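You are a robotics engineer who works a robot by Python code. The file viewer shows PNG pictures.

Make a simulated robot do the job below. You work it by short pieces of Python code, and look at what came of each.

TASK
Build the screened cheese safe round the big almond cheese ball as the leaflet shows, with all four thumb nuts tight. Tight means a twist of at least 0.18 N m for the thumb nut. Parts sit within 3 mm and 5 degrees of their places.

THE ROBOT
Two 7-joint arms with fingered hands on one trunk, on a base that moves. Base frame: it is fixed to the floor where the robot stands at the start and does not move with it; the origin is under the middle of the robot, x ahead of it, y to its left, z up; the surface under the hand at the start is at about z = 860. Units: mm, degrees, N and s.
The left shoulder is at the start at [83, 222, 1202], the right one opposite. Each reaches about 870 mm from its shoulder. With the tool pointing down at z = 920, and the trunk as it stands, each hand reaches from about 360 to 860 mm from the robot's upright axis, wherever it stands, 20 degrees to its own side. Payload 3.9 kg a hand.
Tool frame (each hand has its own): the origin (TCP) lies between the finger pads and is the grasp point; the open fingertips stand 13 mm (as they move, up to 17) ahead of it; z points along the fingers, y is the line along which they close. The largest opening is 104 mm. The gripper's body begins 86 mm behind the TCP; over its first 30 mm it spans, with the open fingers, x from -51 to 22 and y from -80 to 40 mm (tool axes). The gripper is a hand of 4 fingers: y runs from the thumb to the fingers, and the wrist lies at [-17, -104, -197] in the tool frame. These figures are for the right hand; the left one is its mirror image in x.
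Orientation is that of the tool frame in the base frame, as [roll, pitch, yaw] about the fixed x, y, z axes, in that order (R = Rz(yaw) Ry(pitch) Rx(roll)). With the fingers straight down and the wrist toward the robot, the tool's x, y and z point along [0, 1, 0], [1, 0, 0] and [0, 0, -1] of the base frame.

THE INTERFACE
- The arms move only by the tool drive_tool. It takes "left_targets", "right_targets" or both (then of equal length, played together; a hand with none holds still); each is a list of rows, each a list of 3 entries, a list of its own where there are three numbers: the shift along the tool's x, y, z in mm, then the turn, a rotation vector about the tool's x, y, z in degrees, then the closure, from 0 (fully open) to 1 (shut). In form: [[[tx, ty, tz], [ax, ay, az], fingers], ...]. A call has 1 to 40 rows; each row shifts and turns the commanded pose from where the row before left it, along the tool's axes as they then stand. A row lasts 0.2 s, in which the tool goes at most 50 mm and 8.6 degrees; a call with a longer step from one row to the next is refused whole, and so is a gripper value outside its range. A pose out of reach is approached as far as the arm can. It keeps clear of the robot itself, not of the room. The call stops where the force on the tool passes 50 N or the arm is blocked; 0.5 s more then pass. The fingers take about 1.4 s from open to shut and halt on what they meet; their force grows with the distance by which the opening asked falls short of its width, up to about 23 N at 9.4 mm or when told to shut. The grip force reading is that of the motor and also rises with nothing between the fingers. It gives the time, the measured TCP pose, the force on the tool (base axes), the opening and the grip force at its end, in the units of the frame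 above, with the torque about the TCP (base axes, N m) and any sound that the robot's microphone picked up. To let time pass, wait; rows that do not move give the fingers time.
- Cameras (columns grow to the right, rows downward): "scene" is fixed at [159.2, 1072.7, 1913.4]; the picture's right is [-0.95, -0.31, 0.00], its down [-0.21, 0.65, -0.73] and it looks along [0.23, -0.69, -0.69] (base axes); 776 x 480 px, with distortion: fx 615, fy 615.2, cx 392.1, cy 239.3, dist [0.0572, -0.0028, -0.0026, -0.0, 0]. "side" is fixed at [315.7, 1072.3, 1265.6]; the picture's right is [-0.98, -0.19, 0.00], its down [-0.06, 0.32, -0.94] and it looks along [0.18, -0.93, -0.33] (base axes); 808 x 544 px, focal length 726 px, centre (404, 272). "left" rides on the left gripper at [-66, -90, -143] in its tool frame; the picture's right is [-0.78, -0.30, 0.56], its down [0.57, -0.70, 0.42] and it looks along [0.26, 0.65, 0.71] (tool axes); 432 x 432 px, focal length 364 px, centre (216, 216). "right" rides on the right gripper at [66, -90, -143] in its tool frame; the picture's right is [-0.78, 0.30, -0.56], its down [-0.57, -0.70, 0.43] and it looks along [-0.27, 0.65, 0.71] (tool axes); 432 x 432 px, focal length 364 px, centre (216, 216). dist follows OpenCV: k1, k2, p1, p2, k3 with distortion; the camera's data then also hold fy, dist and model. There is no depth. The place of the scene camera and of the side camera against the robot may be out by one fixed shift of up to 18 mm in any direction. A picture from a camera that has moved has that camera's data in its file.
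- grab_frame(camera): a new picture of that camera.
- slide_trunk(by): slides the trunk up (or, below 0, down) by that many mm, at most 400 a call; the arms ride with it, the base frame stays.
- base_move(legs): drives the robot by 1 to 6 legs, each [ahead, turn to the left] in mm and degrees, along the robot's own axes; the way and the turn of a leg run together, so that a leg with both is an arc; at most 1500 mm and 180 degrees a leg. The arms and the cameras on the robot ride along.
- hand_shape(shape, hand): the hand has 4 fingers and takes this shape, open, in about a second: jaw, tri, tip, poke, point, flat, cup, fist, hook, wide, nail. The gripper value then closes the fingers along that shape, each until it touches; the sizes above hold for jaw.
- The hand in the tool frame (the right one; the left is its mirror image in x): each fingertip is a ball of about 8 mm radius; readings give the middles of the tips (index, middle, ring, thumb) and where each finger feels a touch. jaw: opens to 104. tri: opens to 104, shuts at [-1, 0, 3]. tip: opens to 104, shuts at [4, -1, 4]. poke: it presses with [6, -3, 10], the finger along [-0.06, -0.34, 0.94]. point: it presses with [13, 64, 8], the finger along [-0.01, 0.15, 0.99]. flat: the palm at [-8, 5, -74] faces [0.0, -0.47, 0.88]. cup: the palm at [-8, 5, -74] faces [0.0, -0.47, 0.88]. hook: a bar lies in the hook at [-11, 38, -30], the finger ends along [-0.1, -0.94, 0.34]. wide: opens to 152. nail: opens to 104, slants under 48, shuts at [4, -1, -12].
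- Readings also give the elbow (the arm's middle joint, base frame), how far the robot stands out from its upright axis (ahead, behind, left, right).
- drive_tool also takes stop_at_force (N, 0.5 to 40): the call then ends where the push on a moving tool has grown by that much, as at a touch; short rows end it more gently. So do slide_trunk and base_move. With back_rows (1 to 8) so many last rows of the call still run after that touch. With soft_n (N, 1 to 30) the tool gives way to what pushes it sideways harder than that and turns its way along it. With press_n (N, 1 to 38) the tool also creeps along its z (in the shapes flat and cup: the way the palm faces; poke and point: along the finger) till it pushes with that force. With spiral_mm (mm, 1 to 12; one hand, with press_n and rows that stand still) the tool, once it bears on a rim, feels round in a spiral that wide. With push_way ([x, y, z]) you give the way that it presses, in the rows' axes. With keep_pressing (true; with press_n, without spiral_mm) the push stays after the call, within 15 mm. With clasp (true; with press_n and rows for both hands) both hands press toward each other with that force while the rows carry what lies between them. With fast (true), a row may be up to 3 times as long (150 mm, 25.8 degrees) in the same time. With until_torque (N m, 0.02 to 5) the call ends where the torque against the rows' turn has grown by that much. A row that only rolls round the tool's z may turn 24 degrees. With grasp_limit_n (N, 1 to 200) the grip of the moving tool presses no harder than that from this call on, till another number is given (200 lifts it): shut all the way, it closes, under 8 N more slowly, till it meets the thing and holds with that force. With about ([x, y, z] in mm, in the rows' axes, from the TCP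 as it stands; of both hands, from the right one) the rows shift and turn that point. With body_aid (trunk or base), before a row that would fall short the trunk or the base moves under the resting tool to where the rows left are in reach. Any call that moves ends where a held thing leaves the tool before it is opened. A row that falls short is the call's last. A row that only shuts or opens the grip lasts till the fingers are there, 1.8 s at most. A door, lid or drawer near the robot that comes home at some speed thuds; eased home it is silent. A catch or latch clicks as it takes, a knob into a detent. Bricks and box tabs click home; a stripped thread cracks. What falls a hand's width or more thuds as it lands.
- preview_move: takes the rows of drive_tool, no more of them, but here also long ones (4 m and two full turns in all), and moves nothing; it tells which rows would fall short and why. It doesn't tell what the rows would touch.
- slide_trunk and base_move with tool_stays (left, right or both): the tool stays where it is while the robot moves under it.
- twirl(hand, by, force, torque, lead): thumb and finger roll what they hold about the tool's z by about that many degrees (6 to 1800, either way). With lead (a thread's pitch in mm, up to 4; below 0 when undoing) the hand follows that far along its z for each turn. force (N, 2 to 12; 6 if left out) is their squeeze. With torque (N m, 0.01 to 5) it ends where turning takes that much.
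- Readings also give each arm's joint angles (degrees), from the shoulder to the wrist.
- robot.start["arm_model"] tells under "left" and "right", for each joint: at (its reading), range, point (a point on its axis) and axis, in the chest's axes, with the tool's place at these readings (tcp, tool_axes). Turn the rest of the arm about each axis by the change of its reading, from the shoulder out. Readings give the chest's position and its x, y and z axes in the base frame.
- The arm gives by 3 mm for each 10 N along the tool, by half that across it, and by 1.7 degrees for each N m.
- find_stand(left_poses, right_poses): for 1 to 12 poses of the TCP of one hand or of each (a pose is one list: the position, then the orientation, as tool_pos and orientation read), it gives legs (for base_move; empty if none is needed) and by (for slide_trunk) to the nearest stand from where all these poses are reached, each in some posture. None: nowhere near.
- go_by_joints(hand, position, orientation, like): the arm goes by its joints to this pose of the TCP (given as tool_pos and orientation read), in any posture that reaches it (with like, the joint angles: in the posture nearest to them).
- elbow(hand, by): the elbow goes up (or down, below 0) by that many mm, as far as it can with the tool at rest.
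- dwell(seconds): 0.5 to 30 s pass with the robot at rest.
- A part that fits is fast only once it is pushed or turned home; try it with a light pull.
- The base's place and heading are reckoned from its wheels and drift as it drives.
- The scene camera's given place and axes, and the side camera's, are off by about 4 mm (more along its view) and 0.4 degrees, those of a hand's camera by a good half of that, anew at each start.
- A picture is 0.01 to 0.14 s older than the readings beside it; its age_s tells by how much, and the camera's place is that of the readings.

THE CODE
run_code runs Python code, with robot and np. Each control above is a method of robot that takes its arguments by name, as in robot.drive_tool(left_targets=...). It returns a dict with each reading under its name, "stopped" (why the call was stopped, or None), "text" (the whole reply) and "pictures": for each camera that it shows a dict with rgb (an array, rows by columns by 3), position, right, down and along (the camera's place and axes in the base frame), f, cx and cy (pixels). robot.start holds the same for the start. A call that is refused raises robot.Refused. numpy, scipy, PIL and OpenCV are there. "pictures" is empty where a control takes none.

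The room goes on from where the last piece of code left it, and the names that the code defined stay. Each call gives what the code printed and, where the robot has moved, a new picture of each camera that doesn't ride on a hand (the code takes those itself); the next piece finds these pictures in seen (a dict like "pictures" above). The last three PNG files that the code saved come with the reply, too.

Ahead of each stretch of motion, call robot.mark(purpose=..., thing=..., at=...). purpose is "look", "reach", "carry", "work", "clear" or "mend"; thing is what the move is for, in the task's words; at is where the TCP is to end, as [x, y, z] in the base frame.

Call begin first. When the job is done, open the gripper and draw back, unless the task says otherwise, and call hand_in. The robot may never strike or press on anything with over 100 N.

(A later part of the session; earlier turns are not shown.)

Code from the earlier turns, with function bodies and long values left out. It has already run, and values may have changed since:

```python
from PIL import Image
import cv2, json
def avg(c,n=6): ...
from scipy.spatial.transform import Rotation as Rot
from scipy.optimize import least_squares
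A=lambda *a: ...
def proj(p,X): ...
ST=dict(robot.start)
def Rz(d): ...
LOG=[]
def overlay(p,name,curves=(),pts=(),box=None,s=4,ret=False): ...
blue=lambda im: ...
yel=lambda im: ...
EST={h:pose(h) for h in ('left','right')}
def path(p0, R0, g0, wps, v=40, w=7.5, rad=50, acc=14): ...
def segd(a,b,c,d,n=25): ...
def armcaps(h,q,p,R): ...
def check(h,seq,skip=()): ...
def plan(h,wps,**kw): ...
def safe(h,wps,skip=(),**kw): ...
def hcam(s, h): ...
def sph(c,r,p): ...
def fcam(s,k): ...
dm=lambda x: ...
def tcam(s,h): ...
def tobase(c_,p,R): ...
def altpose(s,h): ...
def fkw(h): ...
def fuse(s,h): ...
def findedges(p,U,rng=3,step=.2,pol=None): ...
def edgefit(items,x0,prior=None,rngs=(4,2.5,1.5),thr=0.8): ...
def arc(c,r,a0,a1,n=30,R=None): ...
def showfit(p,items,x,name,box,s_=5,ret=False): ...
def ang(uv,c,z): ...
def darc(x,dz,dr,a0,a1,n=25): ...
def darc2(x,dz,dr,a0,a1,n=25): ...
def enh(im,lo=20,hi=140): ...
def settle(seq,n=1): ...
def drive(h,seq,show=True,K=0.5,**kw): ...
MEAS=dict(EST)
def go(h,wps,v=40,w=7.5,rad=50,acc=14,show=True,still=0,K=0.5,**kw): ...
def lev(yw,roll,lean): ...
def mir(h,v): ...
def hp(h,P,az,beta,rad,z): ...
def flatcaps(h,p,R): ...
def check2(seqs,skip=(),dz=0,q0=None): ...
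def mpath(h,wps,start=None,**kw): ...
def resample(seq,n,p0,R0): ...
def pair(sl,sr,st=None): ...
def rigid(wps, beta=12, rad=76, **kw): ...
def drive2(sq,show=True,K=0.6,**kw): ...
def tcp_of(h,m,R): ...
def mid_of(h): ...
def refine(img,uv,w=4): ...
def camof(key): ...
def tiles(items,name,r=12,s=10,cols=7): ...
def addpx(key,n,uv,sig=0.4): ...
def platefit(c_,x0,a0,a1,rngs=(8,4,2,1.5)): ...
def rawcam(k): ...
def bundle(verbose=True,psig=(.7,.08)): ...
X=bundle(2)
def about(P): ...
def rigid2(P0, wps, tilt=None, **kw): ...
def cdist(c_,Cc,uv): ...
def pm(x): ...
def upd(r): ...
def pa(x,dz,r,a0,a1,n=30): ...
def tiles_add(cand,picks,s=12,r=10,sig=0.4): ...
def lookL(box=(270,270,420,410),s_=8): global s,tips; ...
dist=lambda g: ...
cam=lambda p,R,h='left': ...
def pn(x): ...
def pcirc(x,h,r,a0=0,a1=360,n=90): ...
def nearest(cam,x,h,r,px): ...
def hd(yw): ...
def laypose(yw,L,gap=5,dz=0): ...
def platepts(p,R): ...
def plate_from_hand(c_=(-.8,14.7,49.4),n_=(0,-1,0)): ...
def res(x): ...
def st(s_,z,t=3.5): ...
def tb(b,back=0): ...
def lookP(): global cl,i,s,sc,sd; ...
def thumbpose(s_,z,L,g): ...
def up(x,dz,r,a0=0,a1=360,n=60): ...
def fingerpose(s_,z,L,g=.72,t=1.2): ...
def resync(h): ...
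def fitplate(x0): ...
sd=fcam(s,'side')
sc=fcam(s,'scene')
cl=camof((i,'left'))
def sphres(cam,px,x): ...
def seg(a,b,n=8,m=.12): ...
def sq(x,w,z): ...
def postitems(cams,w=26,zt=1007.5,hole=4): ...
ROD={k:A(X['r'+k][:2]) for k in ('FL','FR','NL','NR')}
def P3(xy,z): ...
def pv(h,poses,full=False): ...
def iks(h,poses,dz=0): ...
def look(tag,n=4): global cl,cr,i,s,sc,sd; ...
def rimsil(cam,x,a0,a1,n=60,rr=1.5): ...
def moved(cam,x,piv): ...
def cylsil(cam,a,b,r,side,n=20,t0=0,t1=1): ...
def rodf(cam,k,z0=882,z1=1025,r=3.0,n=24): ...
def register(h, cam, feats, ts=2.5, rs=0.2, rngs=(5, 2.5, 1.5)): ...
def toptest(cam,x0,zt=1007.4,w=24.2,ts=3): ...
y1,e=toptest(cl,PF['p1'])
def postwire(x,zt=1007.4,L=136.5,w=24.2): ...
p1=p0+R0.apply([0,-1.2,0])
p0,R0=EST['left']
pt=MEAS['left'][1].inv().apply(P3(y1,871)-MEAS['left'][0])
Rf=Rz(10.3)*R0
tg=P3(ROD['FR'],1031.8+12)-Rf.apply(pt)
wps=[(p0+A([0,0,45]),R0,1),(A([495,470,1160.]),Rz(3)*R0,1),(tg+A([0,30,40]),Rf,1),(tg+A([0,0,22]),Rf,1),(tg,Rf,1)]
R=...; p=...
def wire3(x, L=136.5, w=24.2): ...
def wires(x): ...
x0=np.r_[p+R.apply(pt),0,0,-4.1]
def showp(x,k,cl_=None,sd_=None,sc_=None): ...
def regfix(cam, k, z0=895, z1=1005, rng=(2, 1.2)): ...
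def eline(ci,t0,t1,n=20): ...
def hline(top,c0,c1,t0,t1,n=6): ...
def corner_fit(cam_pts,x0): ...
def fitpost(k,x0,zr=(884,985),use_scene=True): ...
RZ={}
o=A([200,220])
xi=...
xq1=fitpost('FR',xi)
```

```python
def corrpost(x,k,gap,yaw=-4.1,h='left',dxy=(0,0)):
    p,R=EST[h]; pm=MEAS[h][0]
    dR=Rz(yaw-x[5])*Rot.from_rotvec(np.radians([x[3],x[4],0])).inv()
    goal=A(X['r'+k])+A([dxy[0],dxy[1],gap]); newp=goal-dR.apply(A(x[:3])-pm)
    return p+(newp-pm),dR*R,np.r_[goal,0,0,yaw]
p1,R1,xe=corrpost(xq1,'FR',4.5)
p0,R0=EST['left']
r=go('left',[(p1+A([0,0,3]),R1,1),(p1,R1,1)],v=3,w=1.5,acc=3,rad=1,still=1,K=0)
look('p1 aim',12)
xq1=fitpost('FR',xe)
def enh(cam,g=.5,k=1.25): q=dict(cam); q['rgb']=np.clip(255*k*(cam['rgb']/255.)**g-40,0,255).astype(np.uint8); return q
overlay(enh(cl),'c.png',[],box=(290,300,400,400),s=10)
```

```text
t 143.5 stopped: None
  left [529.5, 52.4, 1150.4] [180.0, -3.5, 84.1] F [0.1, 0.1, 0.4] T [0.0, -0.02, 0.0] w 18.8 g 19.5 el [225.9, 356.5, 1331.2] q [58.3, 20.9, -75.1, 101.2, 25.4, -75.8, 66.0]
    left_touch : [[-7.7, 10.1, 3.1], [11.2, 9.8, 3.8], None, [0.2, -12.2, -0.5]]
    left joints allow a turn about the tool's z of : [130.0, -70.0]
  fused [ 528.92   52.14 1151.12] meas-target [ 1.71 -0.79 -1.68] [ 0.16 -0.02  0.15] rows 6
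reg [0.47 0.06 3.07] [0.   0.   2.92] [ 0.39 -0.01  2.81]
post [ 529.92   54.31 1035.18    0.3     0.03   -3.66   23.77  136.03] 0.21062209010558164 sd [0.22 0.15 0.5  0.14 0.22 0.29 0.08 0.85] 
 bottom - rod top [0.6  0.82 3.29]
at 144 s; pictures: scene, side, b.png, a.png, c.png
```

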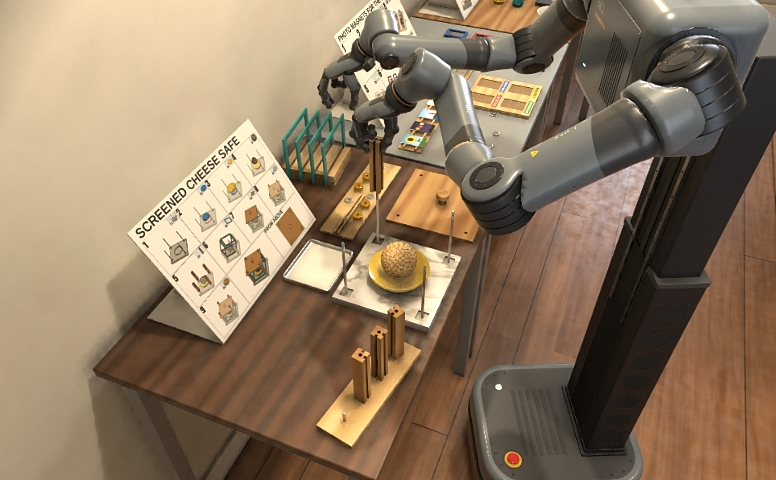

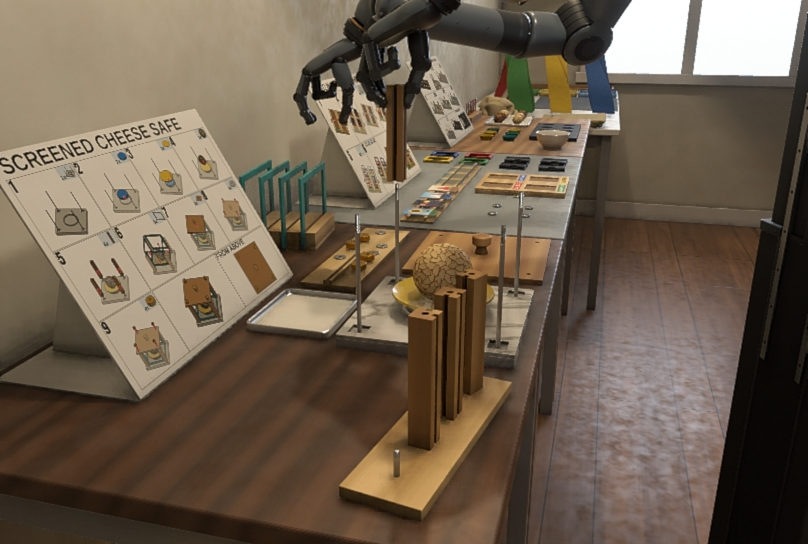

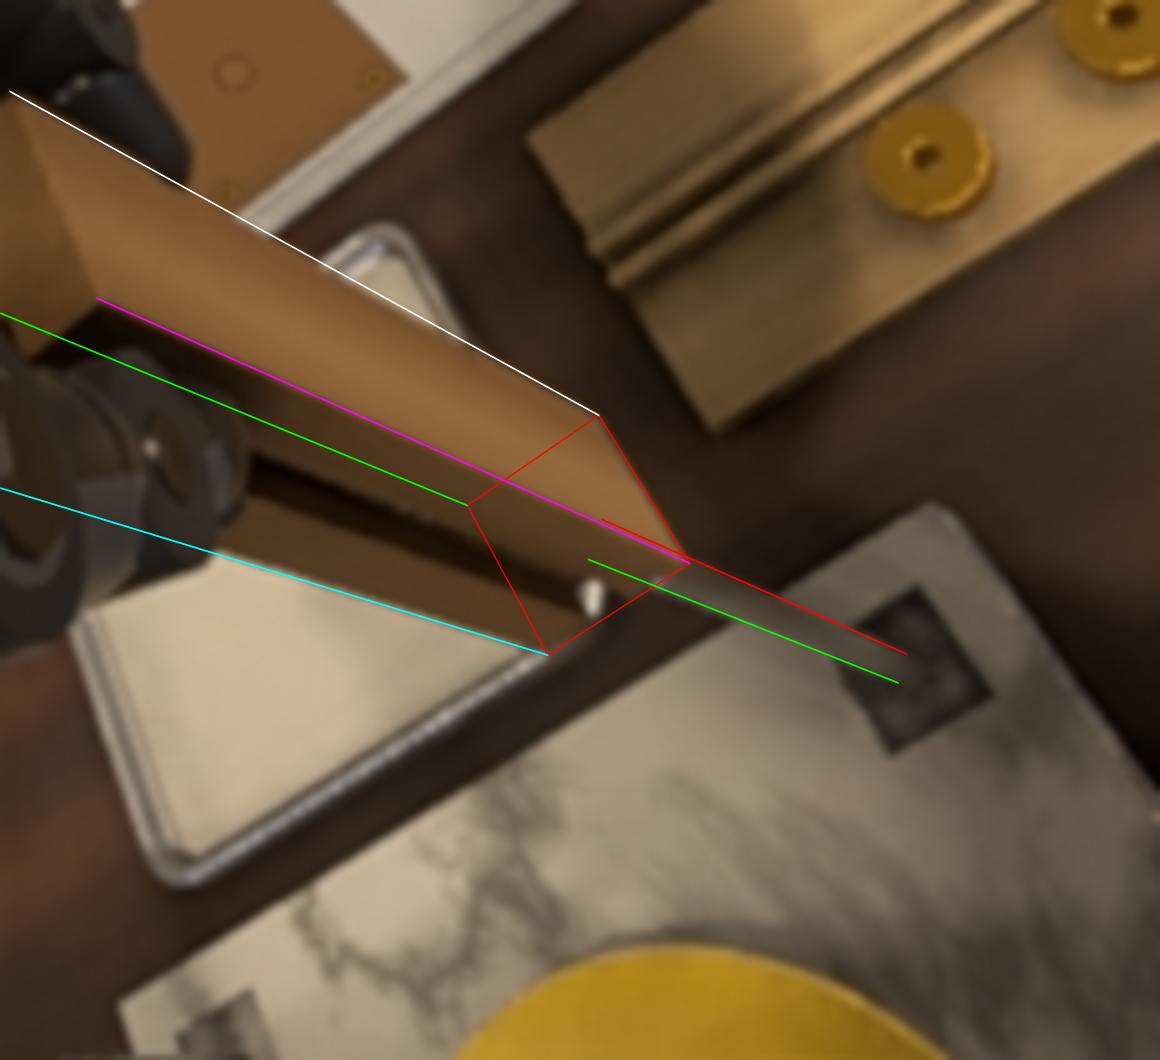

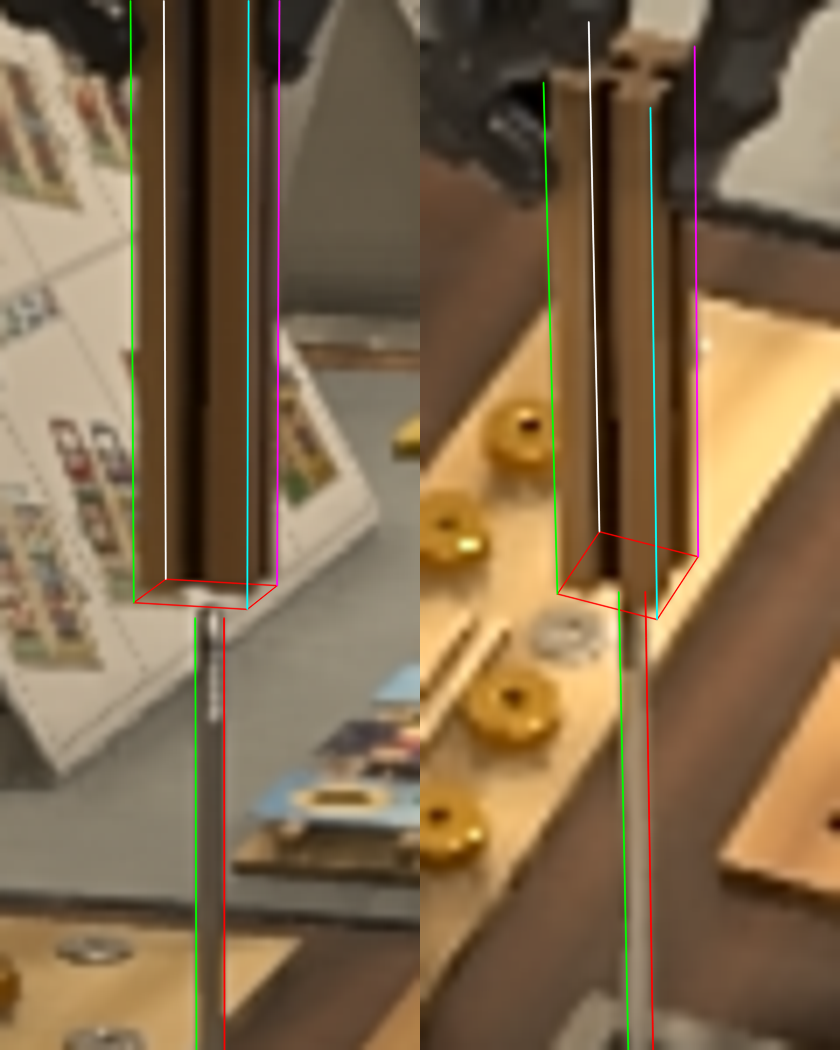

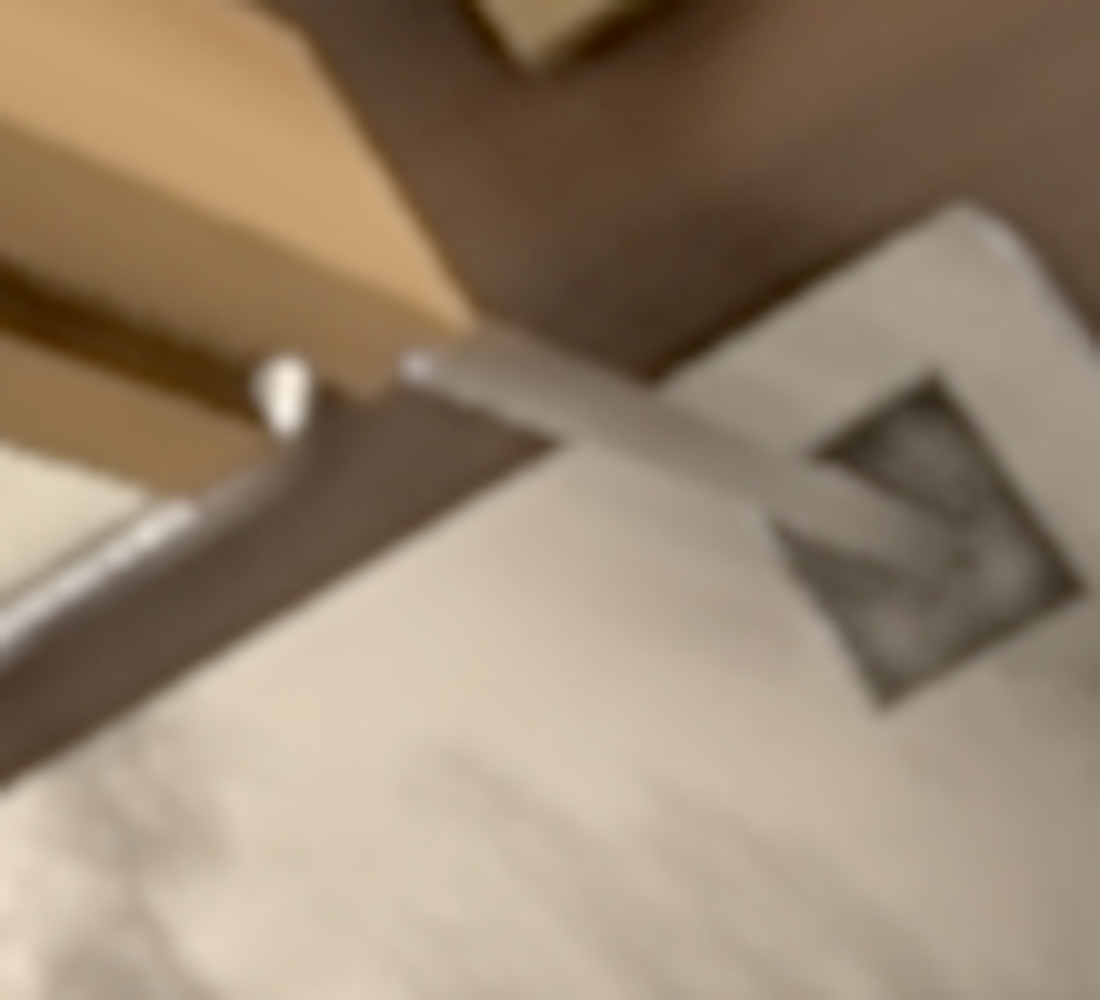

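```python
p0,R0=EST['left']; d=A([-.6,-.8,0])
robot.mark(purpose='carry',thing='post',at=P3(ROD['FR'],990).round().tolist())
seq=[(p0+d*min(1,k/1.5)-A([0,0,z]),R0,1) for k,z in enumerate([.7,1.8,3.2,4.7,6.5,8.5,11,14,18],1)]
r=drive('left',seq,K=0,stop_at_force=2.5)
look('p1 in',8)
xq1=fitpost('FR',np.r_[ROD['FR'],xq1[2]+MEAS['left'][0][2]-1151.1,0,0,-4],zr=(884,965))
```

```text
t 145.8 stopped: None
  left [528.3, 51.3, 1132.5] [180.0, -3.5, 84.2] F [0.1, 0.6, -1.0] T [0.03, -0.01, 0.03] w 18.8 g 19.9 el [225.4, 353.4, 1323.4] q [57.0, 20.1, -76.6, 99.4, 23.6, -74.1, 66.6]
    left_touch : [[-8.4, 9.6, 3.5], [10.9, 9.3, 3.5], None, [-0.6, -12.4, 0.4]]
    left joints allow a turn about the tool's z of : [130.0, -100.0]
  fused [ 528.25   50.19 1132.29] meas-target [ 1.64 -1.95 -2.51] [0.18 0.01 0.2 ] rows 9
reg [ 0.64 -0.02  3.01] [0.   0.   2.92] [ 0.39 -0.01  2.8 ]
post [ 528.58   52.96 1018.42    0.7    -0.06   -3.81   23.7   135.11] 0.21540271338519001 sd [0.23 0.16 0.57 0.18 0.27 0.29 0.08 1.07] 
 bottom - rod top [ -0.75  -0.54 -13.47]
at 146 s; pictures: scene, side, b.png, a.png
```

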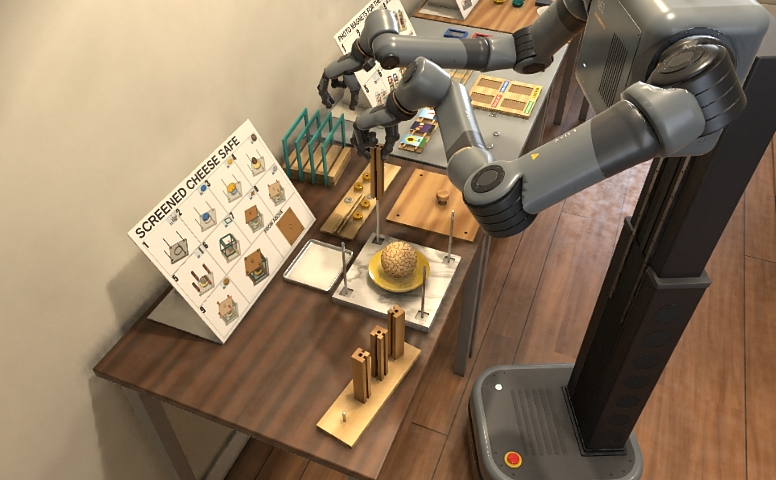

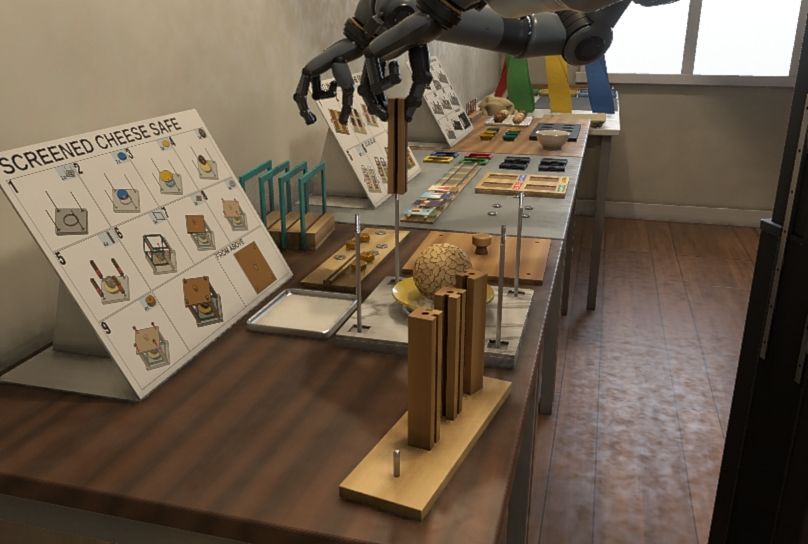

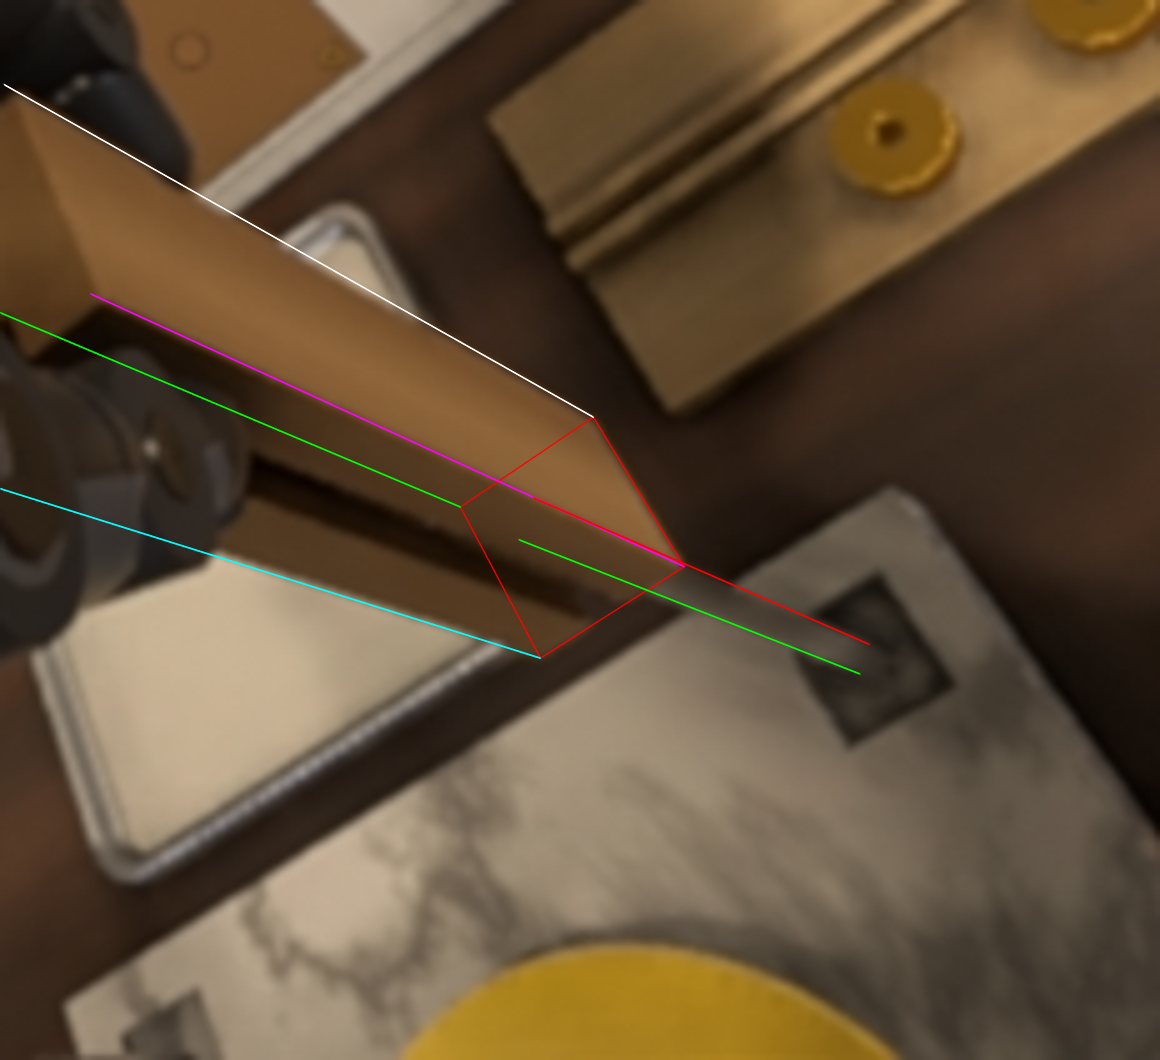

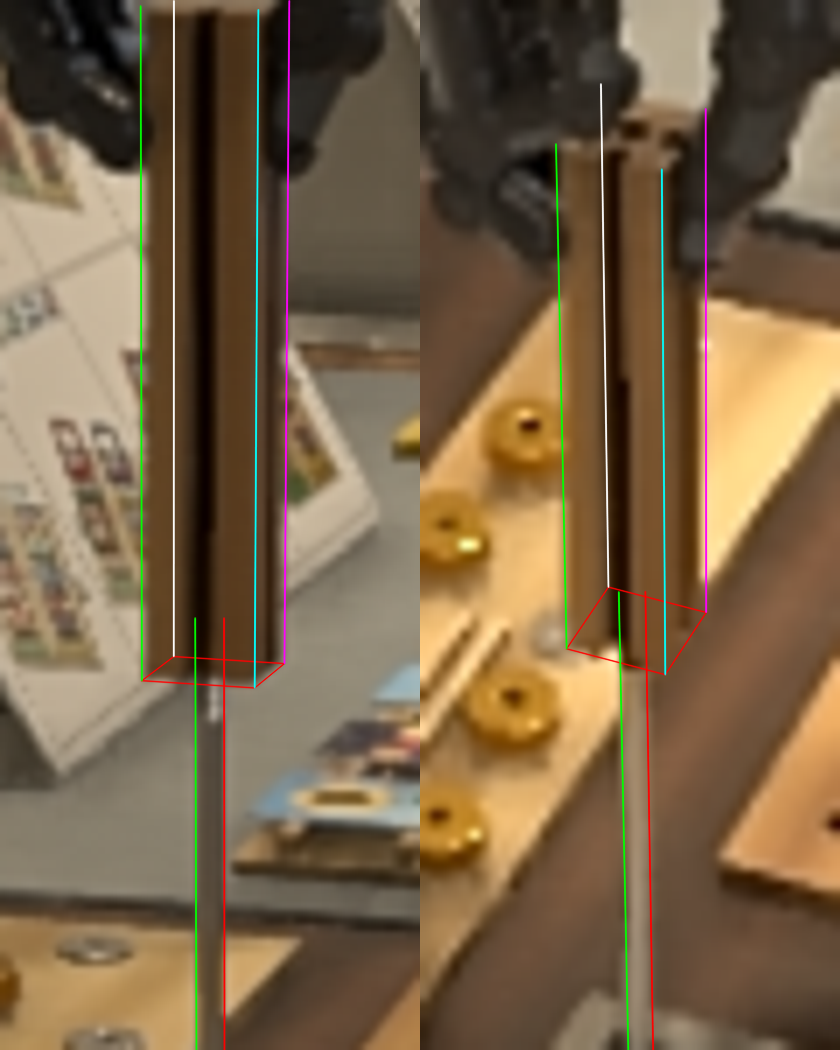

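```python
p0,R0=EST['left']; R1=Rot.from_rotvec(np.radians([-.5,0,-.2]))*R0; zb=xq1[2]
p1=p0+A([.7,1.5,-15]); p2=p0+A([.7,1.5,-(zb-885)])
r=go('left',[(p1,R1,1),(p2,R1,1)],v=18,acc=6,rad=5,K=0)
seq=[(p2-A([0,0,z]),R1,1) for z in (2.5,4.5,6.5,8,9.5,11,12.5,14)]
r=drive('left',seq,K=0,stop_at_force=5)
look('p1 down',8); p,R=MEAS['left']
xs=np.r_[X['bFR'][:2],875,0,0,-4.1]
overlay(cl,'b.png',wires(xs),box=(200,220,432,432),s=5)
overlay(sd,'a.png',wires(xs),box=(360,170,440,300),s=8)
```

```text
t 148.5 stopped: None
  left [530.5, 54.5, 1000.0] [179.8, -3.0, 83.7] F [-1.9, 0.1, 0.6] T [-0.03, -0.03, -0.03] w 17.5 g 20.4 el [203.4, 325.8, 1280.6] q [49.3, 14.5, -85.4, 81.0, 13.2, -57.3, 70.8]
    left_touch : [[-7.9, 9.6, 3.8], [10.4, 9.8, 3.0], None, [-0.4, -11.9, 0.2]]
    left joints allow a turn about the tool's z of : [50.0, -60.0]
  fused [ 529.56   54.03 1000.26] meas-target [ 2.24  0.39 -1.12] [ 0.15 -0.17 -0.08] rows 11
t 150.3 stopped: stopped in row 7 (left hand): the force on the tool changed by as much as was asked; the commanded pose now lies on the row's line, as far along as the tool got
  left [530.4, 54.1, 991.5] [179.8, -3.0, 83.8] F [0.4, 0.5, 1.3] T [-0.01, 0.02, 0.0] w 17.5 g 19.7 el [202.6, 325.8, 1277.4] q [48.7, 13.9, -85.6, 79.6, 12.6, -56.4, 70.9]
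    left_touch : [[-8.4, 10.0, 2.9], [10.3, 10.2, 2.8], None, [-0.4, -12.5, 0.2]]
    left joints allow a turn about the tool's z of : [50.0, -60.0]
    stopped in row 7 (left hand) : the force on the tool changed by as much as was asked; the commanded pose now lies on the row's line, as far along as the tool got
  fused [529.64  53.59 992.55] meas-target [ 2.33 -0.05  5.17] [ 0.19 -0.19 -0.06] rows 8
at 150 s; pictures: scene, side, b.png, a.png
```

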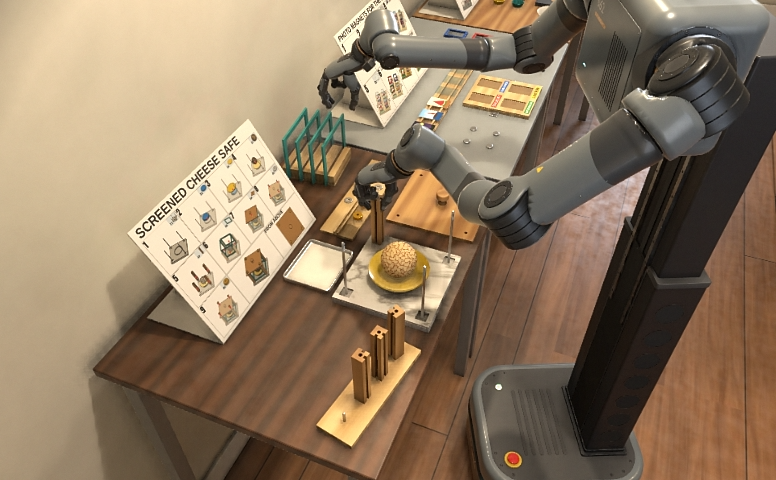

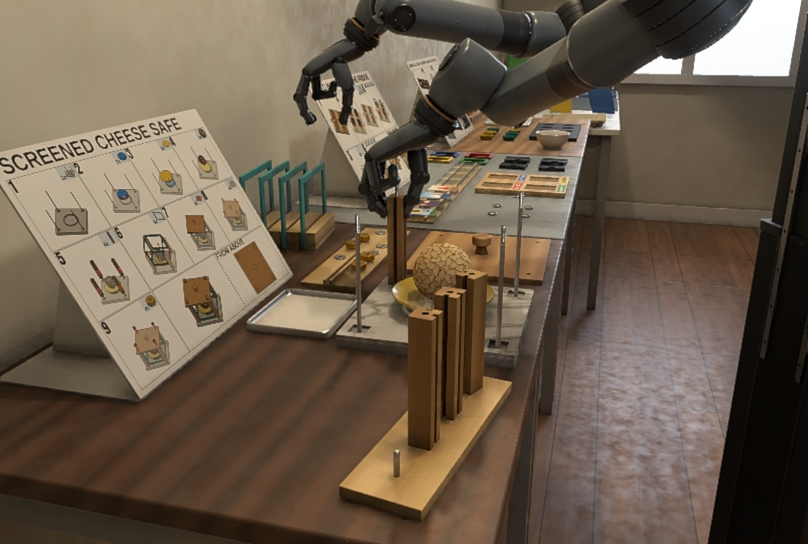

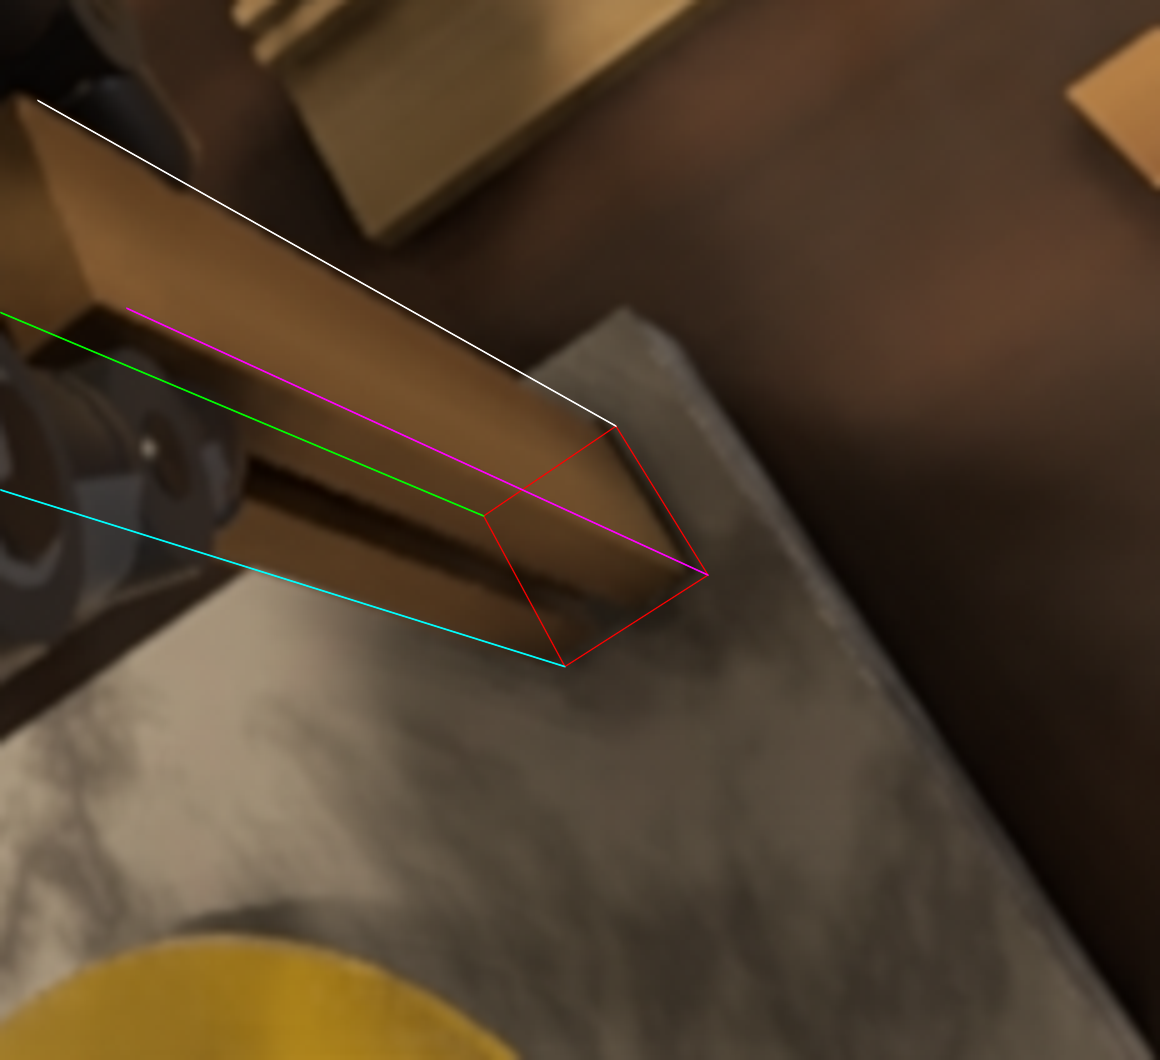

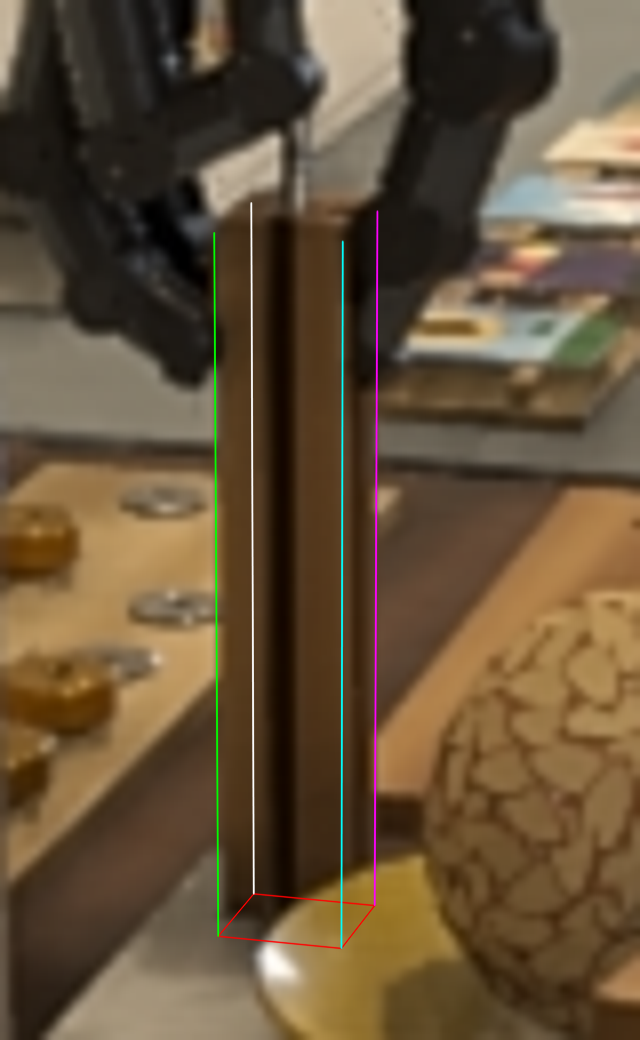

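```python
print([(j,l['tag']) for j,l in enumerate(LOG)][-14:])
def pocket_items(cam): return [(cam,(lambda k:lambda x:(lambda q:seg(q[k],q[(k+1)%4],8,.15))(sq(x,x[3],879.2)))(k)) for k in range(4)]
j=[j for j,l in enumerate(LOG) if l['tag']=='p1 aim'][0]
c_,_,_=regfix(camof((j,'left')),'FR',884,985,rng=(3,2,1.2))
xk,e=edgefit(pocket_items(c_),[529.2,53.6,-4,26],rngs=(3,2,1.2)); print(xk,e,edgefit.sd)
u=np.ravel(proj(c_,A(X['bFR']))); t1=overlay(enh(c_),'',[np.array(sq(xk,xk[3],879.2))],box=(round(u[0])-25,round(u[1])-25,round(u[0])+25,round(u[1])+25),s=10,ret=True)
j=[j for j,l in enumerate(LOG) if l['tag']=='ball down'][0]
c_=camof((j,'right')); c_,_,_=regfix(c_,'FL',884,985,rng=(4,2,1.2))
xk2,e=edgefit(pocket_items(c_),[541.9,234.4,-4,26],rngs=(3,2,1.2)); print(xk2,e,edgefit.sd)
u=np.ravel(proj(c_,A(X['bFL']))); t2=overlay(c_,'',[np.array(sq(xk2,xk2[3],879.2))],box=(round(u[0])-25,round(u[1])-25,round(u[0])+25,round(u[1])+25),s=10,ret=True)
Image.fromarray(np.hstack([t1,t2])).save('a.png')
im=avg('left',16); cl['rgb']=im['rgb']
overlay(enh(cl,.45,1.45),'b.png',[],box=(280,285,370,375),s=11)
overlay(sc,'c.png',[],box=(358,220,398,255),s=20)
```

```text
[(37, 'plate on disc'), (38, 'plate seated'), (39, 'plate free'), (40, 'over ball'), (41, 'ball held'), (42, 'ball over plate'), (43, 'ball down'), (44, 'ball placed'), (45, 'at p1'), (46, 'p1 held'), (47, 'p1 over FR'), (48, 'p1 aim'), (49, 'p1 in'), (50, 'p1 down')]
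[528.   52.8  -4.3  24.1] 0.09014450587497572 [0.1 0.1 1.1 0.2]
[540.  233.5  -4.7  25.1] 0.134471379369484 [0.2 0.1 1.2 0.2]
at 150 s; pictures: a.png, b.png, c.png
```

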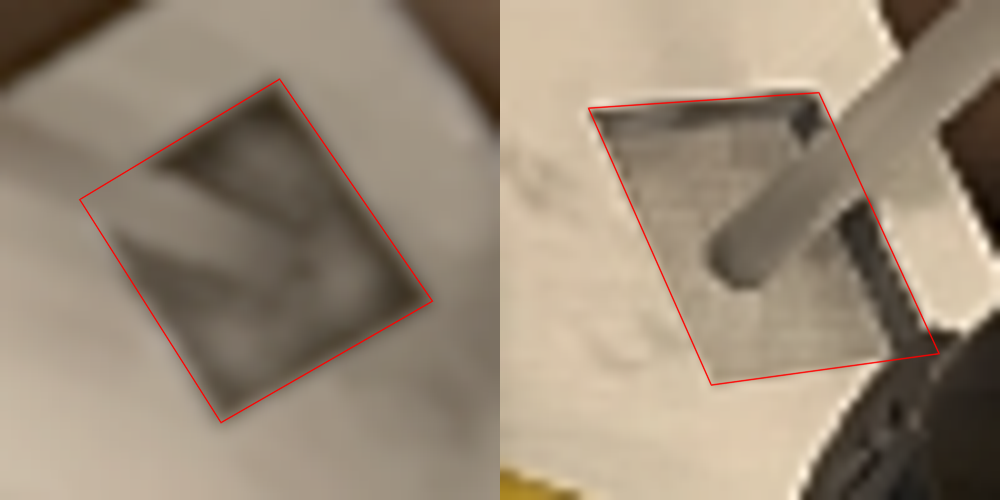

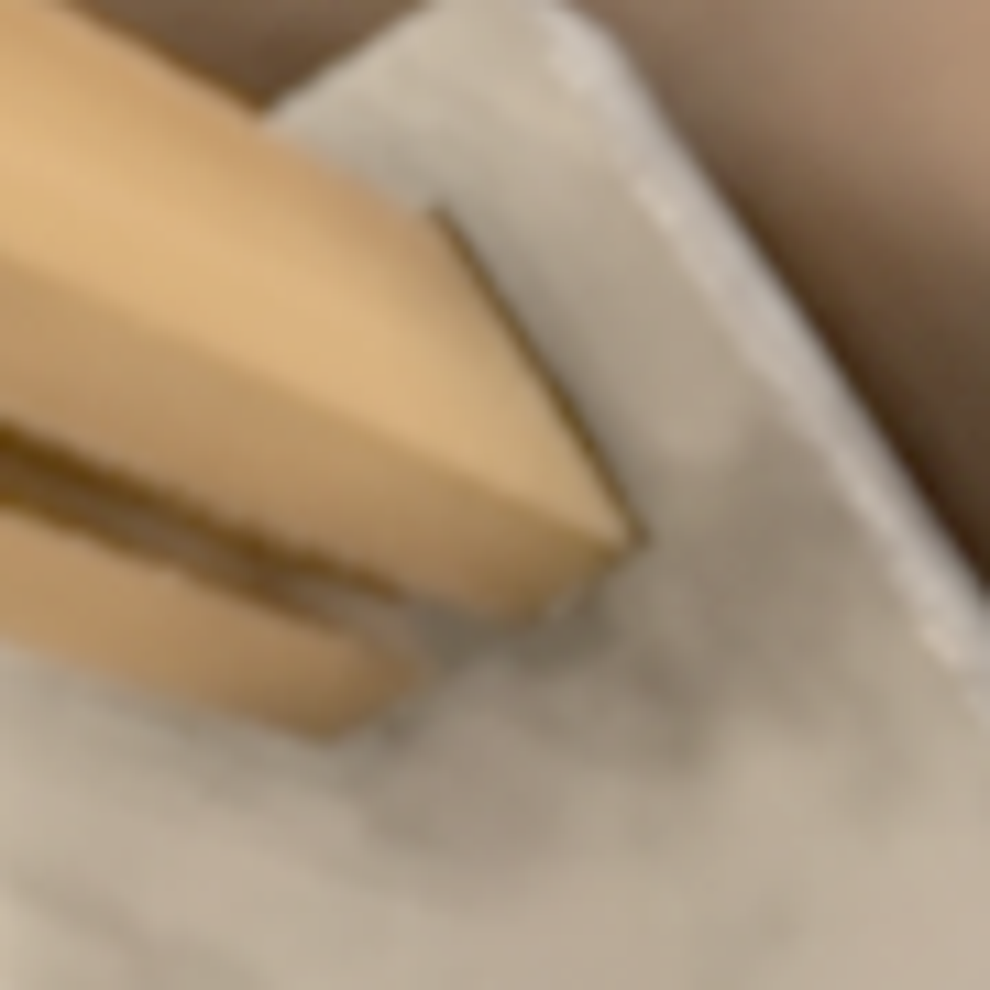

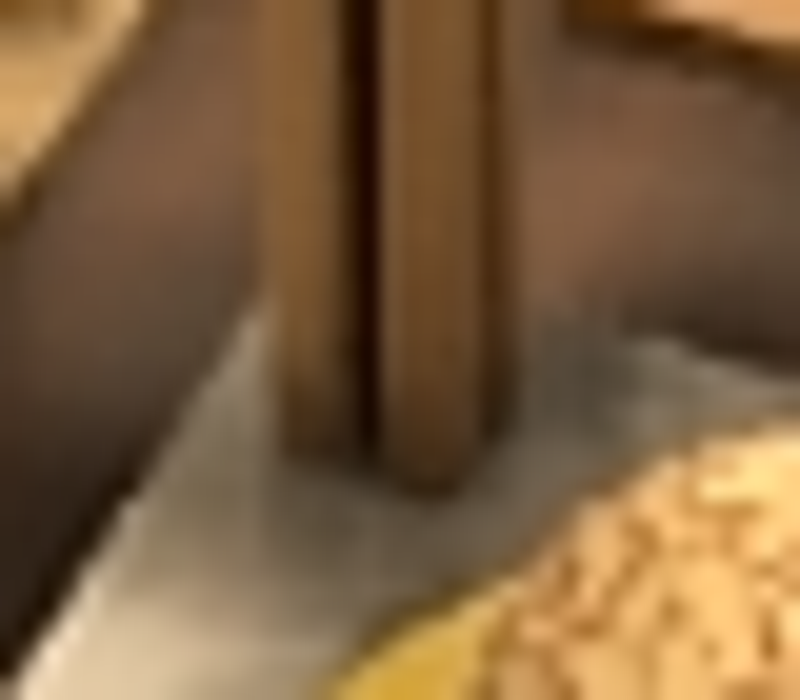

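```python
p0,R0=EST['left']; z0=MEAS['left'][0][2]
def wiggle(h,shift=(0,0),tilt=(0,0),amp=1.5,press=3,g=1,n=1):
    p0,R0=EST[h]; seq=[]; ys=[amp,0,-amp,-amp*.3,amp*.6,0]*n+[0,0]
    for k,y in enumerate(ys,1):
        u=min(1,k/4); seq.append((p0+A([shift[0],shift[1],0])*u,Rz(y)*Rot.from_rotvec(np.radians([tilt[0]*u,tilt[1]*u,0]))*R0,g))
    return drive(h,seq,press_n=press,push_way=R0.inv().apply([0,0,-1]).tolist())
robot.mark(purpose='work',thing='post',at=(p0-A([0,0,4])).round().tolist())
r=wiggle('left',shift=(-.8,-.8),tilt=(-.9,0)); print('sank',z0-MEAS['left'][0][2])
look('p1 wiggle',8)
overlay(enh(cl,.45,1.45),'b.png',[],box=(280,285,370,375),s=8)
overlay(sd,'a.png',wires(xs),box=(360,170,440,300),s=7)
```

```text
t 152.2 stopped: None
  left [527.2, 53.2, 992.3] [179.6, -2.4, 84.1] F [3.7, 0.8, 0.9] T [0.01, -0.01, 0.02] w 17.2 g 19.6 el [198.3, 324.3, 1277.0] q [48.1, 14.2, -85.2, 80.0, 12.1, -56.1, 71.2]
    left_mean force : [1.92, -0.01, 2.89]
    left_touch : [[-8.1, 11.1, 3.5], [10.6, 10.7, 3.2], None, [-0.8, -10.6, -0.4]]
    right_mean force : [0.04, 0.11, 0.43]
    left joints allow a turn about the tool's z of : [50.0, -60.0]
  fused [528.11  53.2  992.77] meas-target [-0.73  0.41  0.22] [ 0.23 -0.1   0.4 ] rows 8
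sank -0.22236213929124915
at 152 s; pictures: scene, side, b.png, a.png
```

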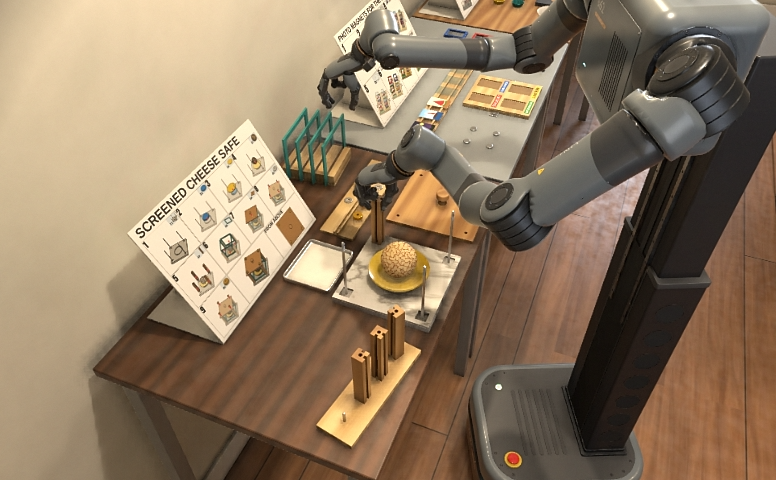

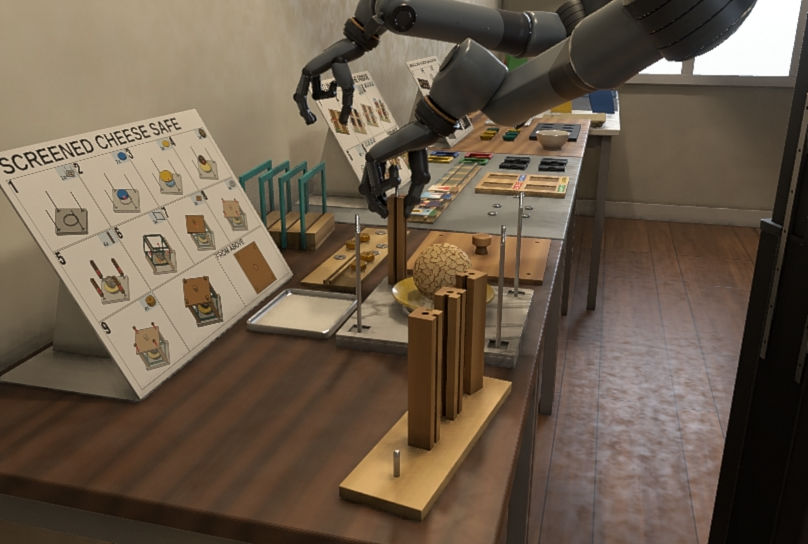

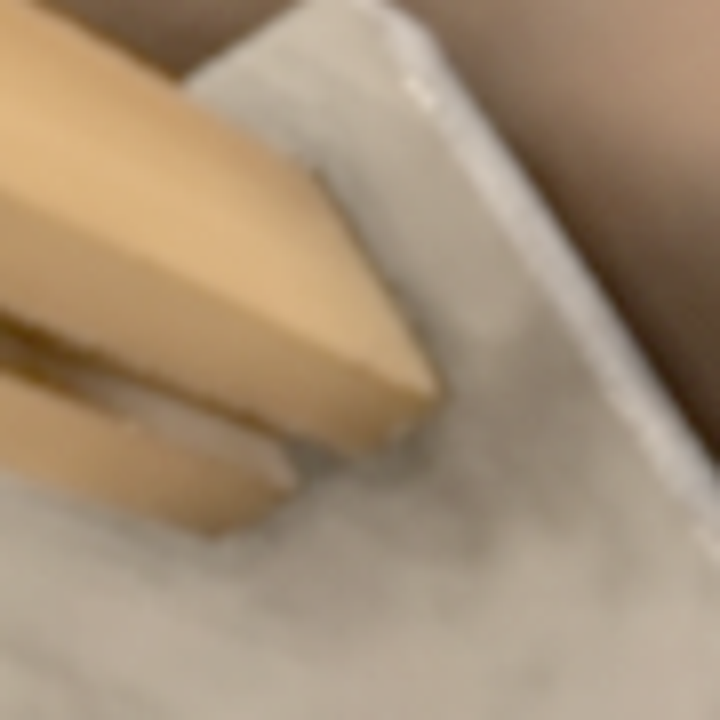

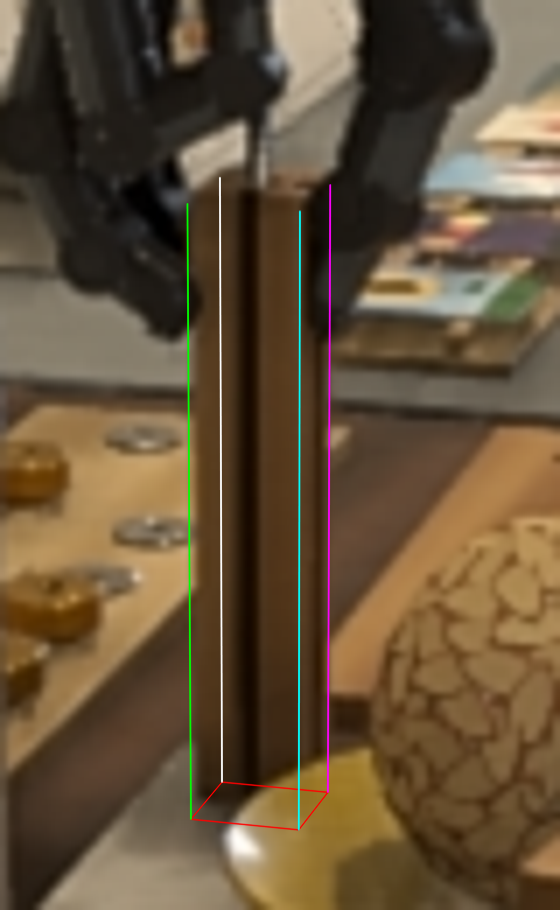

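```python
def ortho(cam,c,z,half=40,res=.1,yaw=-4.1):
    n=int(2*half/res); g=(np.arange(n)+.5)*res-half
    # picture: up = +x of slab, right = -y of slab
    U,V=np.meshgrid(g,g); P=P3(c,z)+(-V)[...,None]*hd(yaw)+(-U)[...,None]*hd(yaw+90)
    uv=(proj(cam,P)-.5).astype(np.float32); return cv2.remap(np.asarray(cam['rgb']),uv[...,0],uv[...,1],cv2.INTER_CUBIC)
def slabreg(cam,feats):
    items=[(cam,(lambda P:lambda y:P3(ROD['FR'],0)+Rz(y[2]).apply(P-P3(ROD['FR'],0))+A([y[0],y[1],0]))(P)) for P in feats]
    return edgefit(items,[0,0,0],prior=lambda y:A([y[2]/.3]),rngs=(4,2,1.2))
feats=[seg(X['sFR'],X['sFL'],40,.0)[1:3],seg(X['sFR'],X['sFL'],40,.0)[12:22],seg(X['sFR'],X['sNR'],40,0)[2:20]]
res_={}
for j in (48,50,51):
    c_=camof((j,'left')); y,e=slabreg(c_,feats); print(j,y,e,edgefit.sd); c_=moved(c_,np.r_[-y[0],-y[1],0,0,0,-y[2]],P3(ROD['FR'],879.2)); res_[j]=c_
xk,e=edgefit(pocket_items(res_[48]),[529.2,53.6,-4,25],rngs=(3,2,1.2)); print('pocket',xk,edgefit.sd)
T=[]
for j in (48,50,51):
    o=ortho(enh(res_[j],.45,1.45),xk[:2],879.2,half=30,res=.12); n=o.shape[0]; hw=12.5/.12
    cv2.rectangle(o,(int(n/2-hw),int(n/2-hw)),(int(n/2+hw),int(n/2+hw)),(255,0,0),1); T.append(o)
Image.fromarray(np.hstack(T)).save('a.png')
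for j in (50,51):
    c1=res_[j]; c2=fcam(LOG[j],'side')
    it=[(c1,eline(3,.04,.9,30)),(c1,eline(1,.04,.55,25)),(c1,eline(2,.04,.85,15)),(c1,hline(1,2,3,.1,.9,10)),(c1,hline(1,1,2,.68,.92,3)),(c2,eline(0,.1,.7)),(c2,eline(2,.3,.7))]
    x,e=edgefit(it,np.r_[xk[:2],879.2,0,0,-4,24,136],prior=lambda x:A([(x[6]-23.8)/.2,(x[7]-136)/.5,(x[2]-879.2)/.3]),rngs=(2.5,1.6,1.2))
    with np.printoptions(precision=2): print(j,x,edgefit.sd,'off',x[:2]-xk[:2])
```

```text
48 [ 0.1 -3.8 -0. ] 0.042932974067894904 [0.2 0.2 0.1]
50 [ 0.6 -3.1  0. ] 0.05061771545248564 [0.2 0.1 0.1]
51 [ 0.3 -3.3  0.1] 0.05100619606167055 [0.2 0.1 0.1]
pocket [528.3  56.   -4.2  24. ] [0.1 0.1 1.1 0.2]
50 [528.61  57.61 879.18   0.29   0.07  -4.73  23.72 135.96] [0.37 0.23 0.15 0.13 0.24 0.27 0.08 0.26] off [0.33 1.65]
51 [528.57  57.43 879.18   0.16  -0.22  -4.73  23.74 135.94] [0.46 0.29 0.16 0.14 0.26 0.27 0.09 0.28] off [0.29 1.48]
at 152 s; pictures: a.png
```

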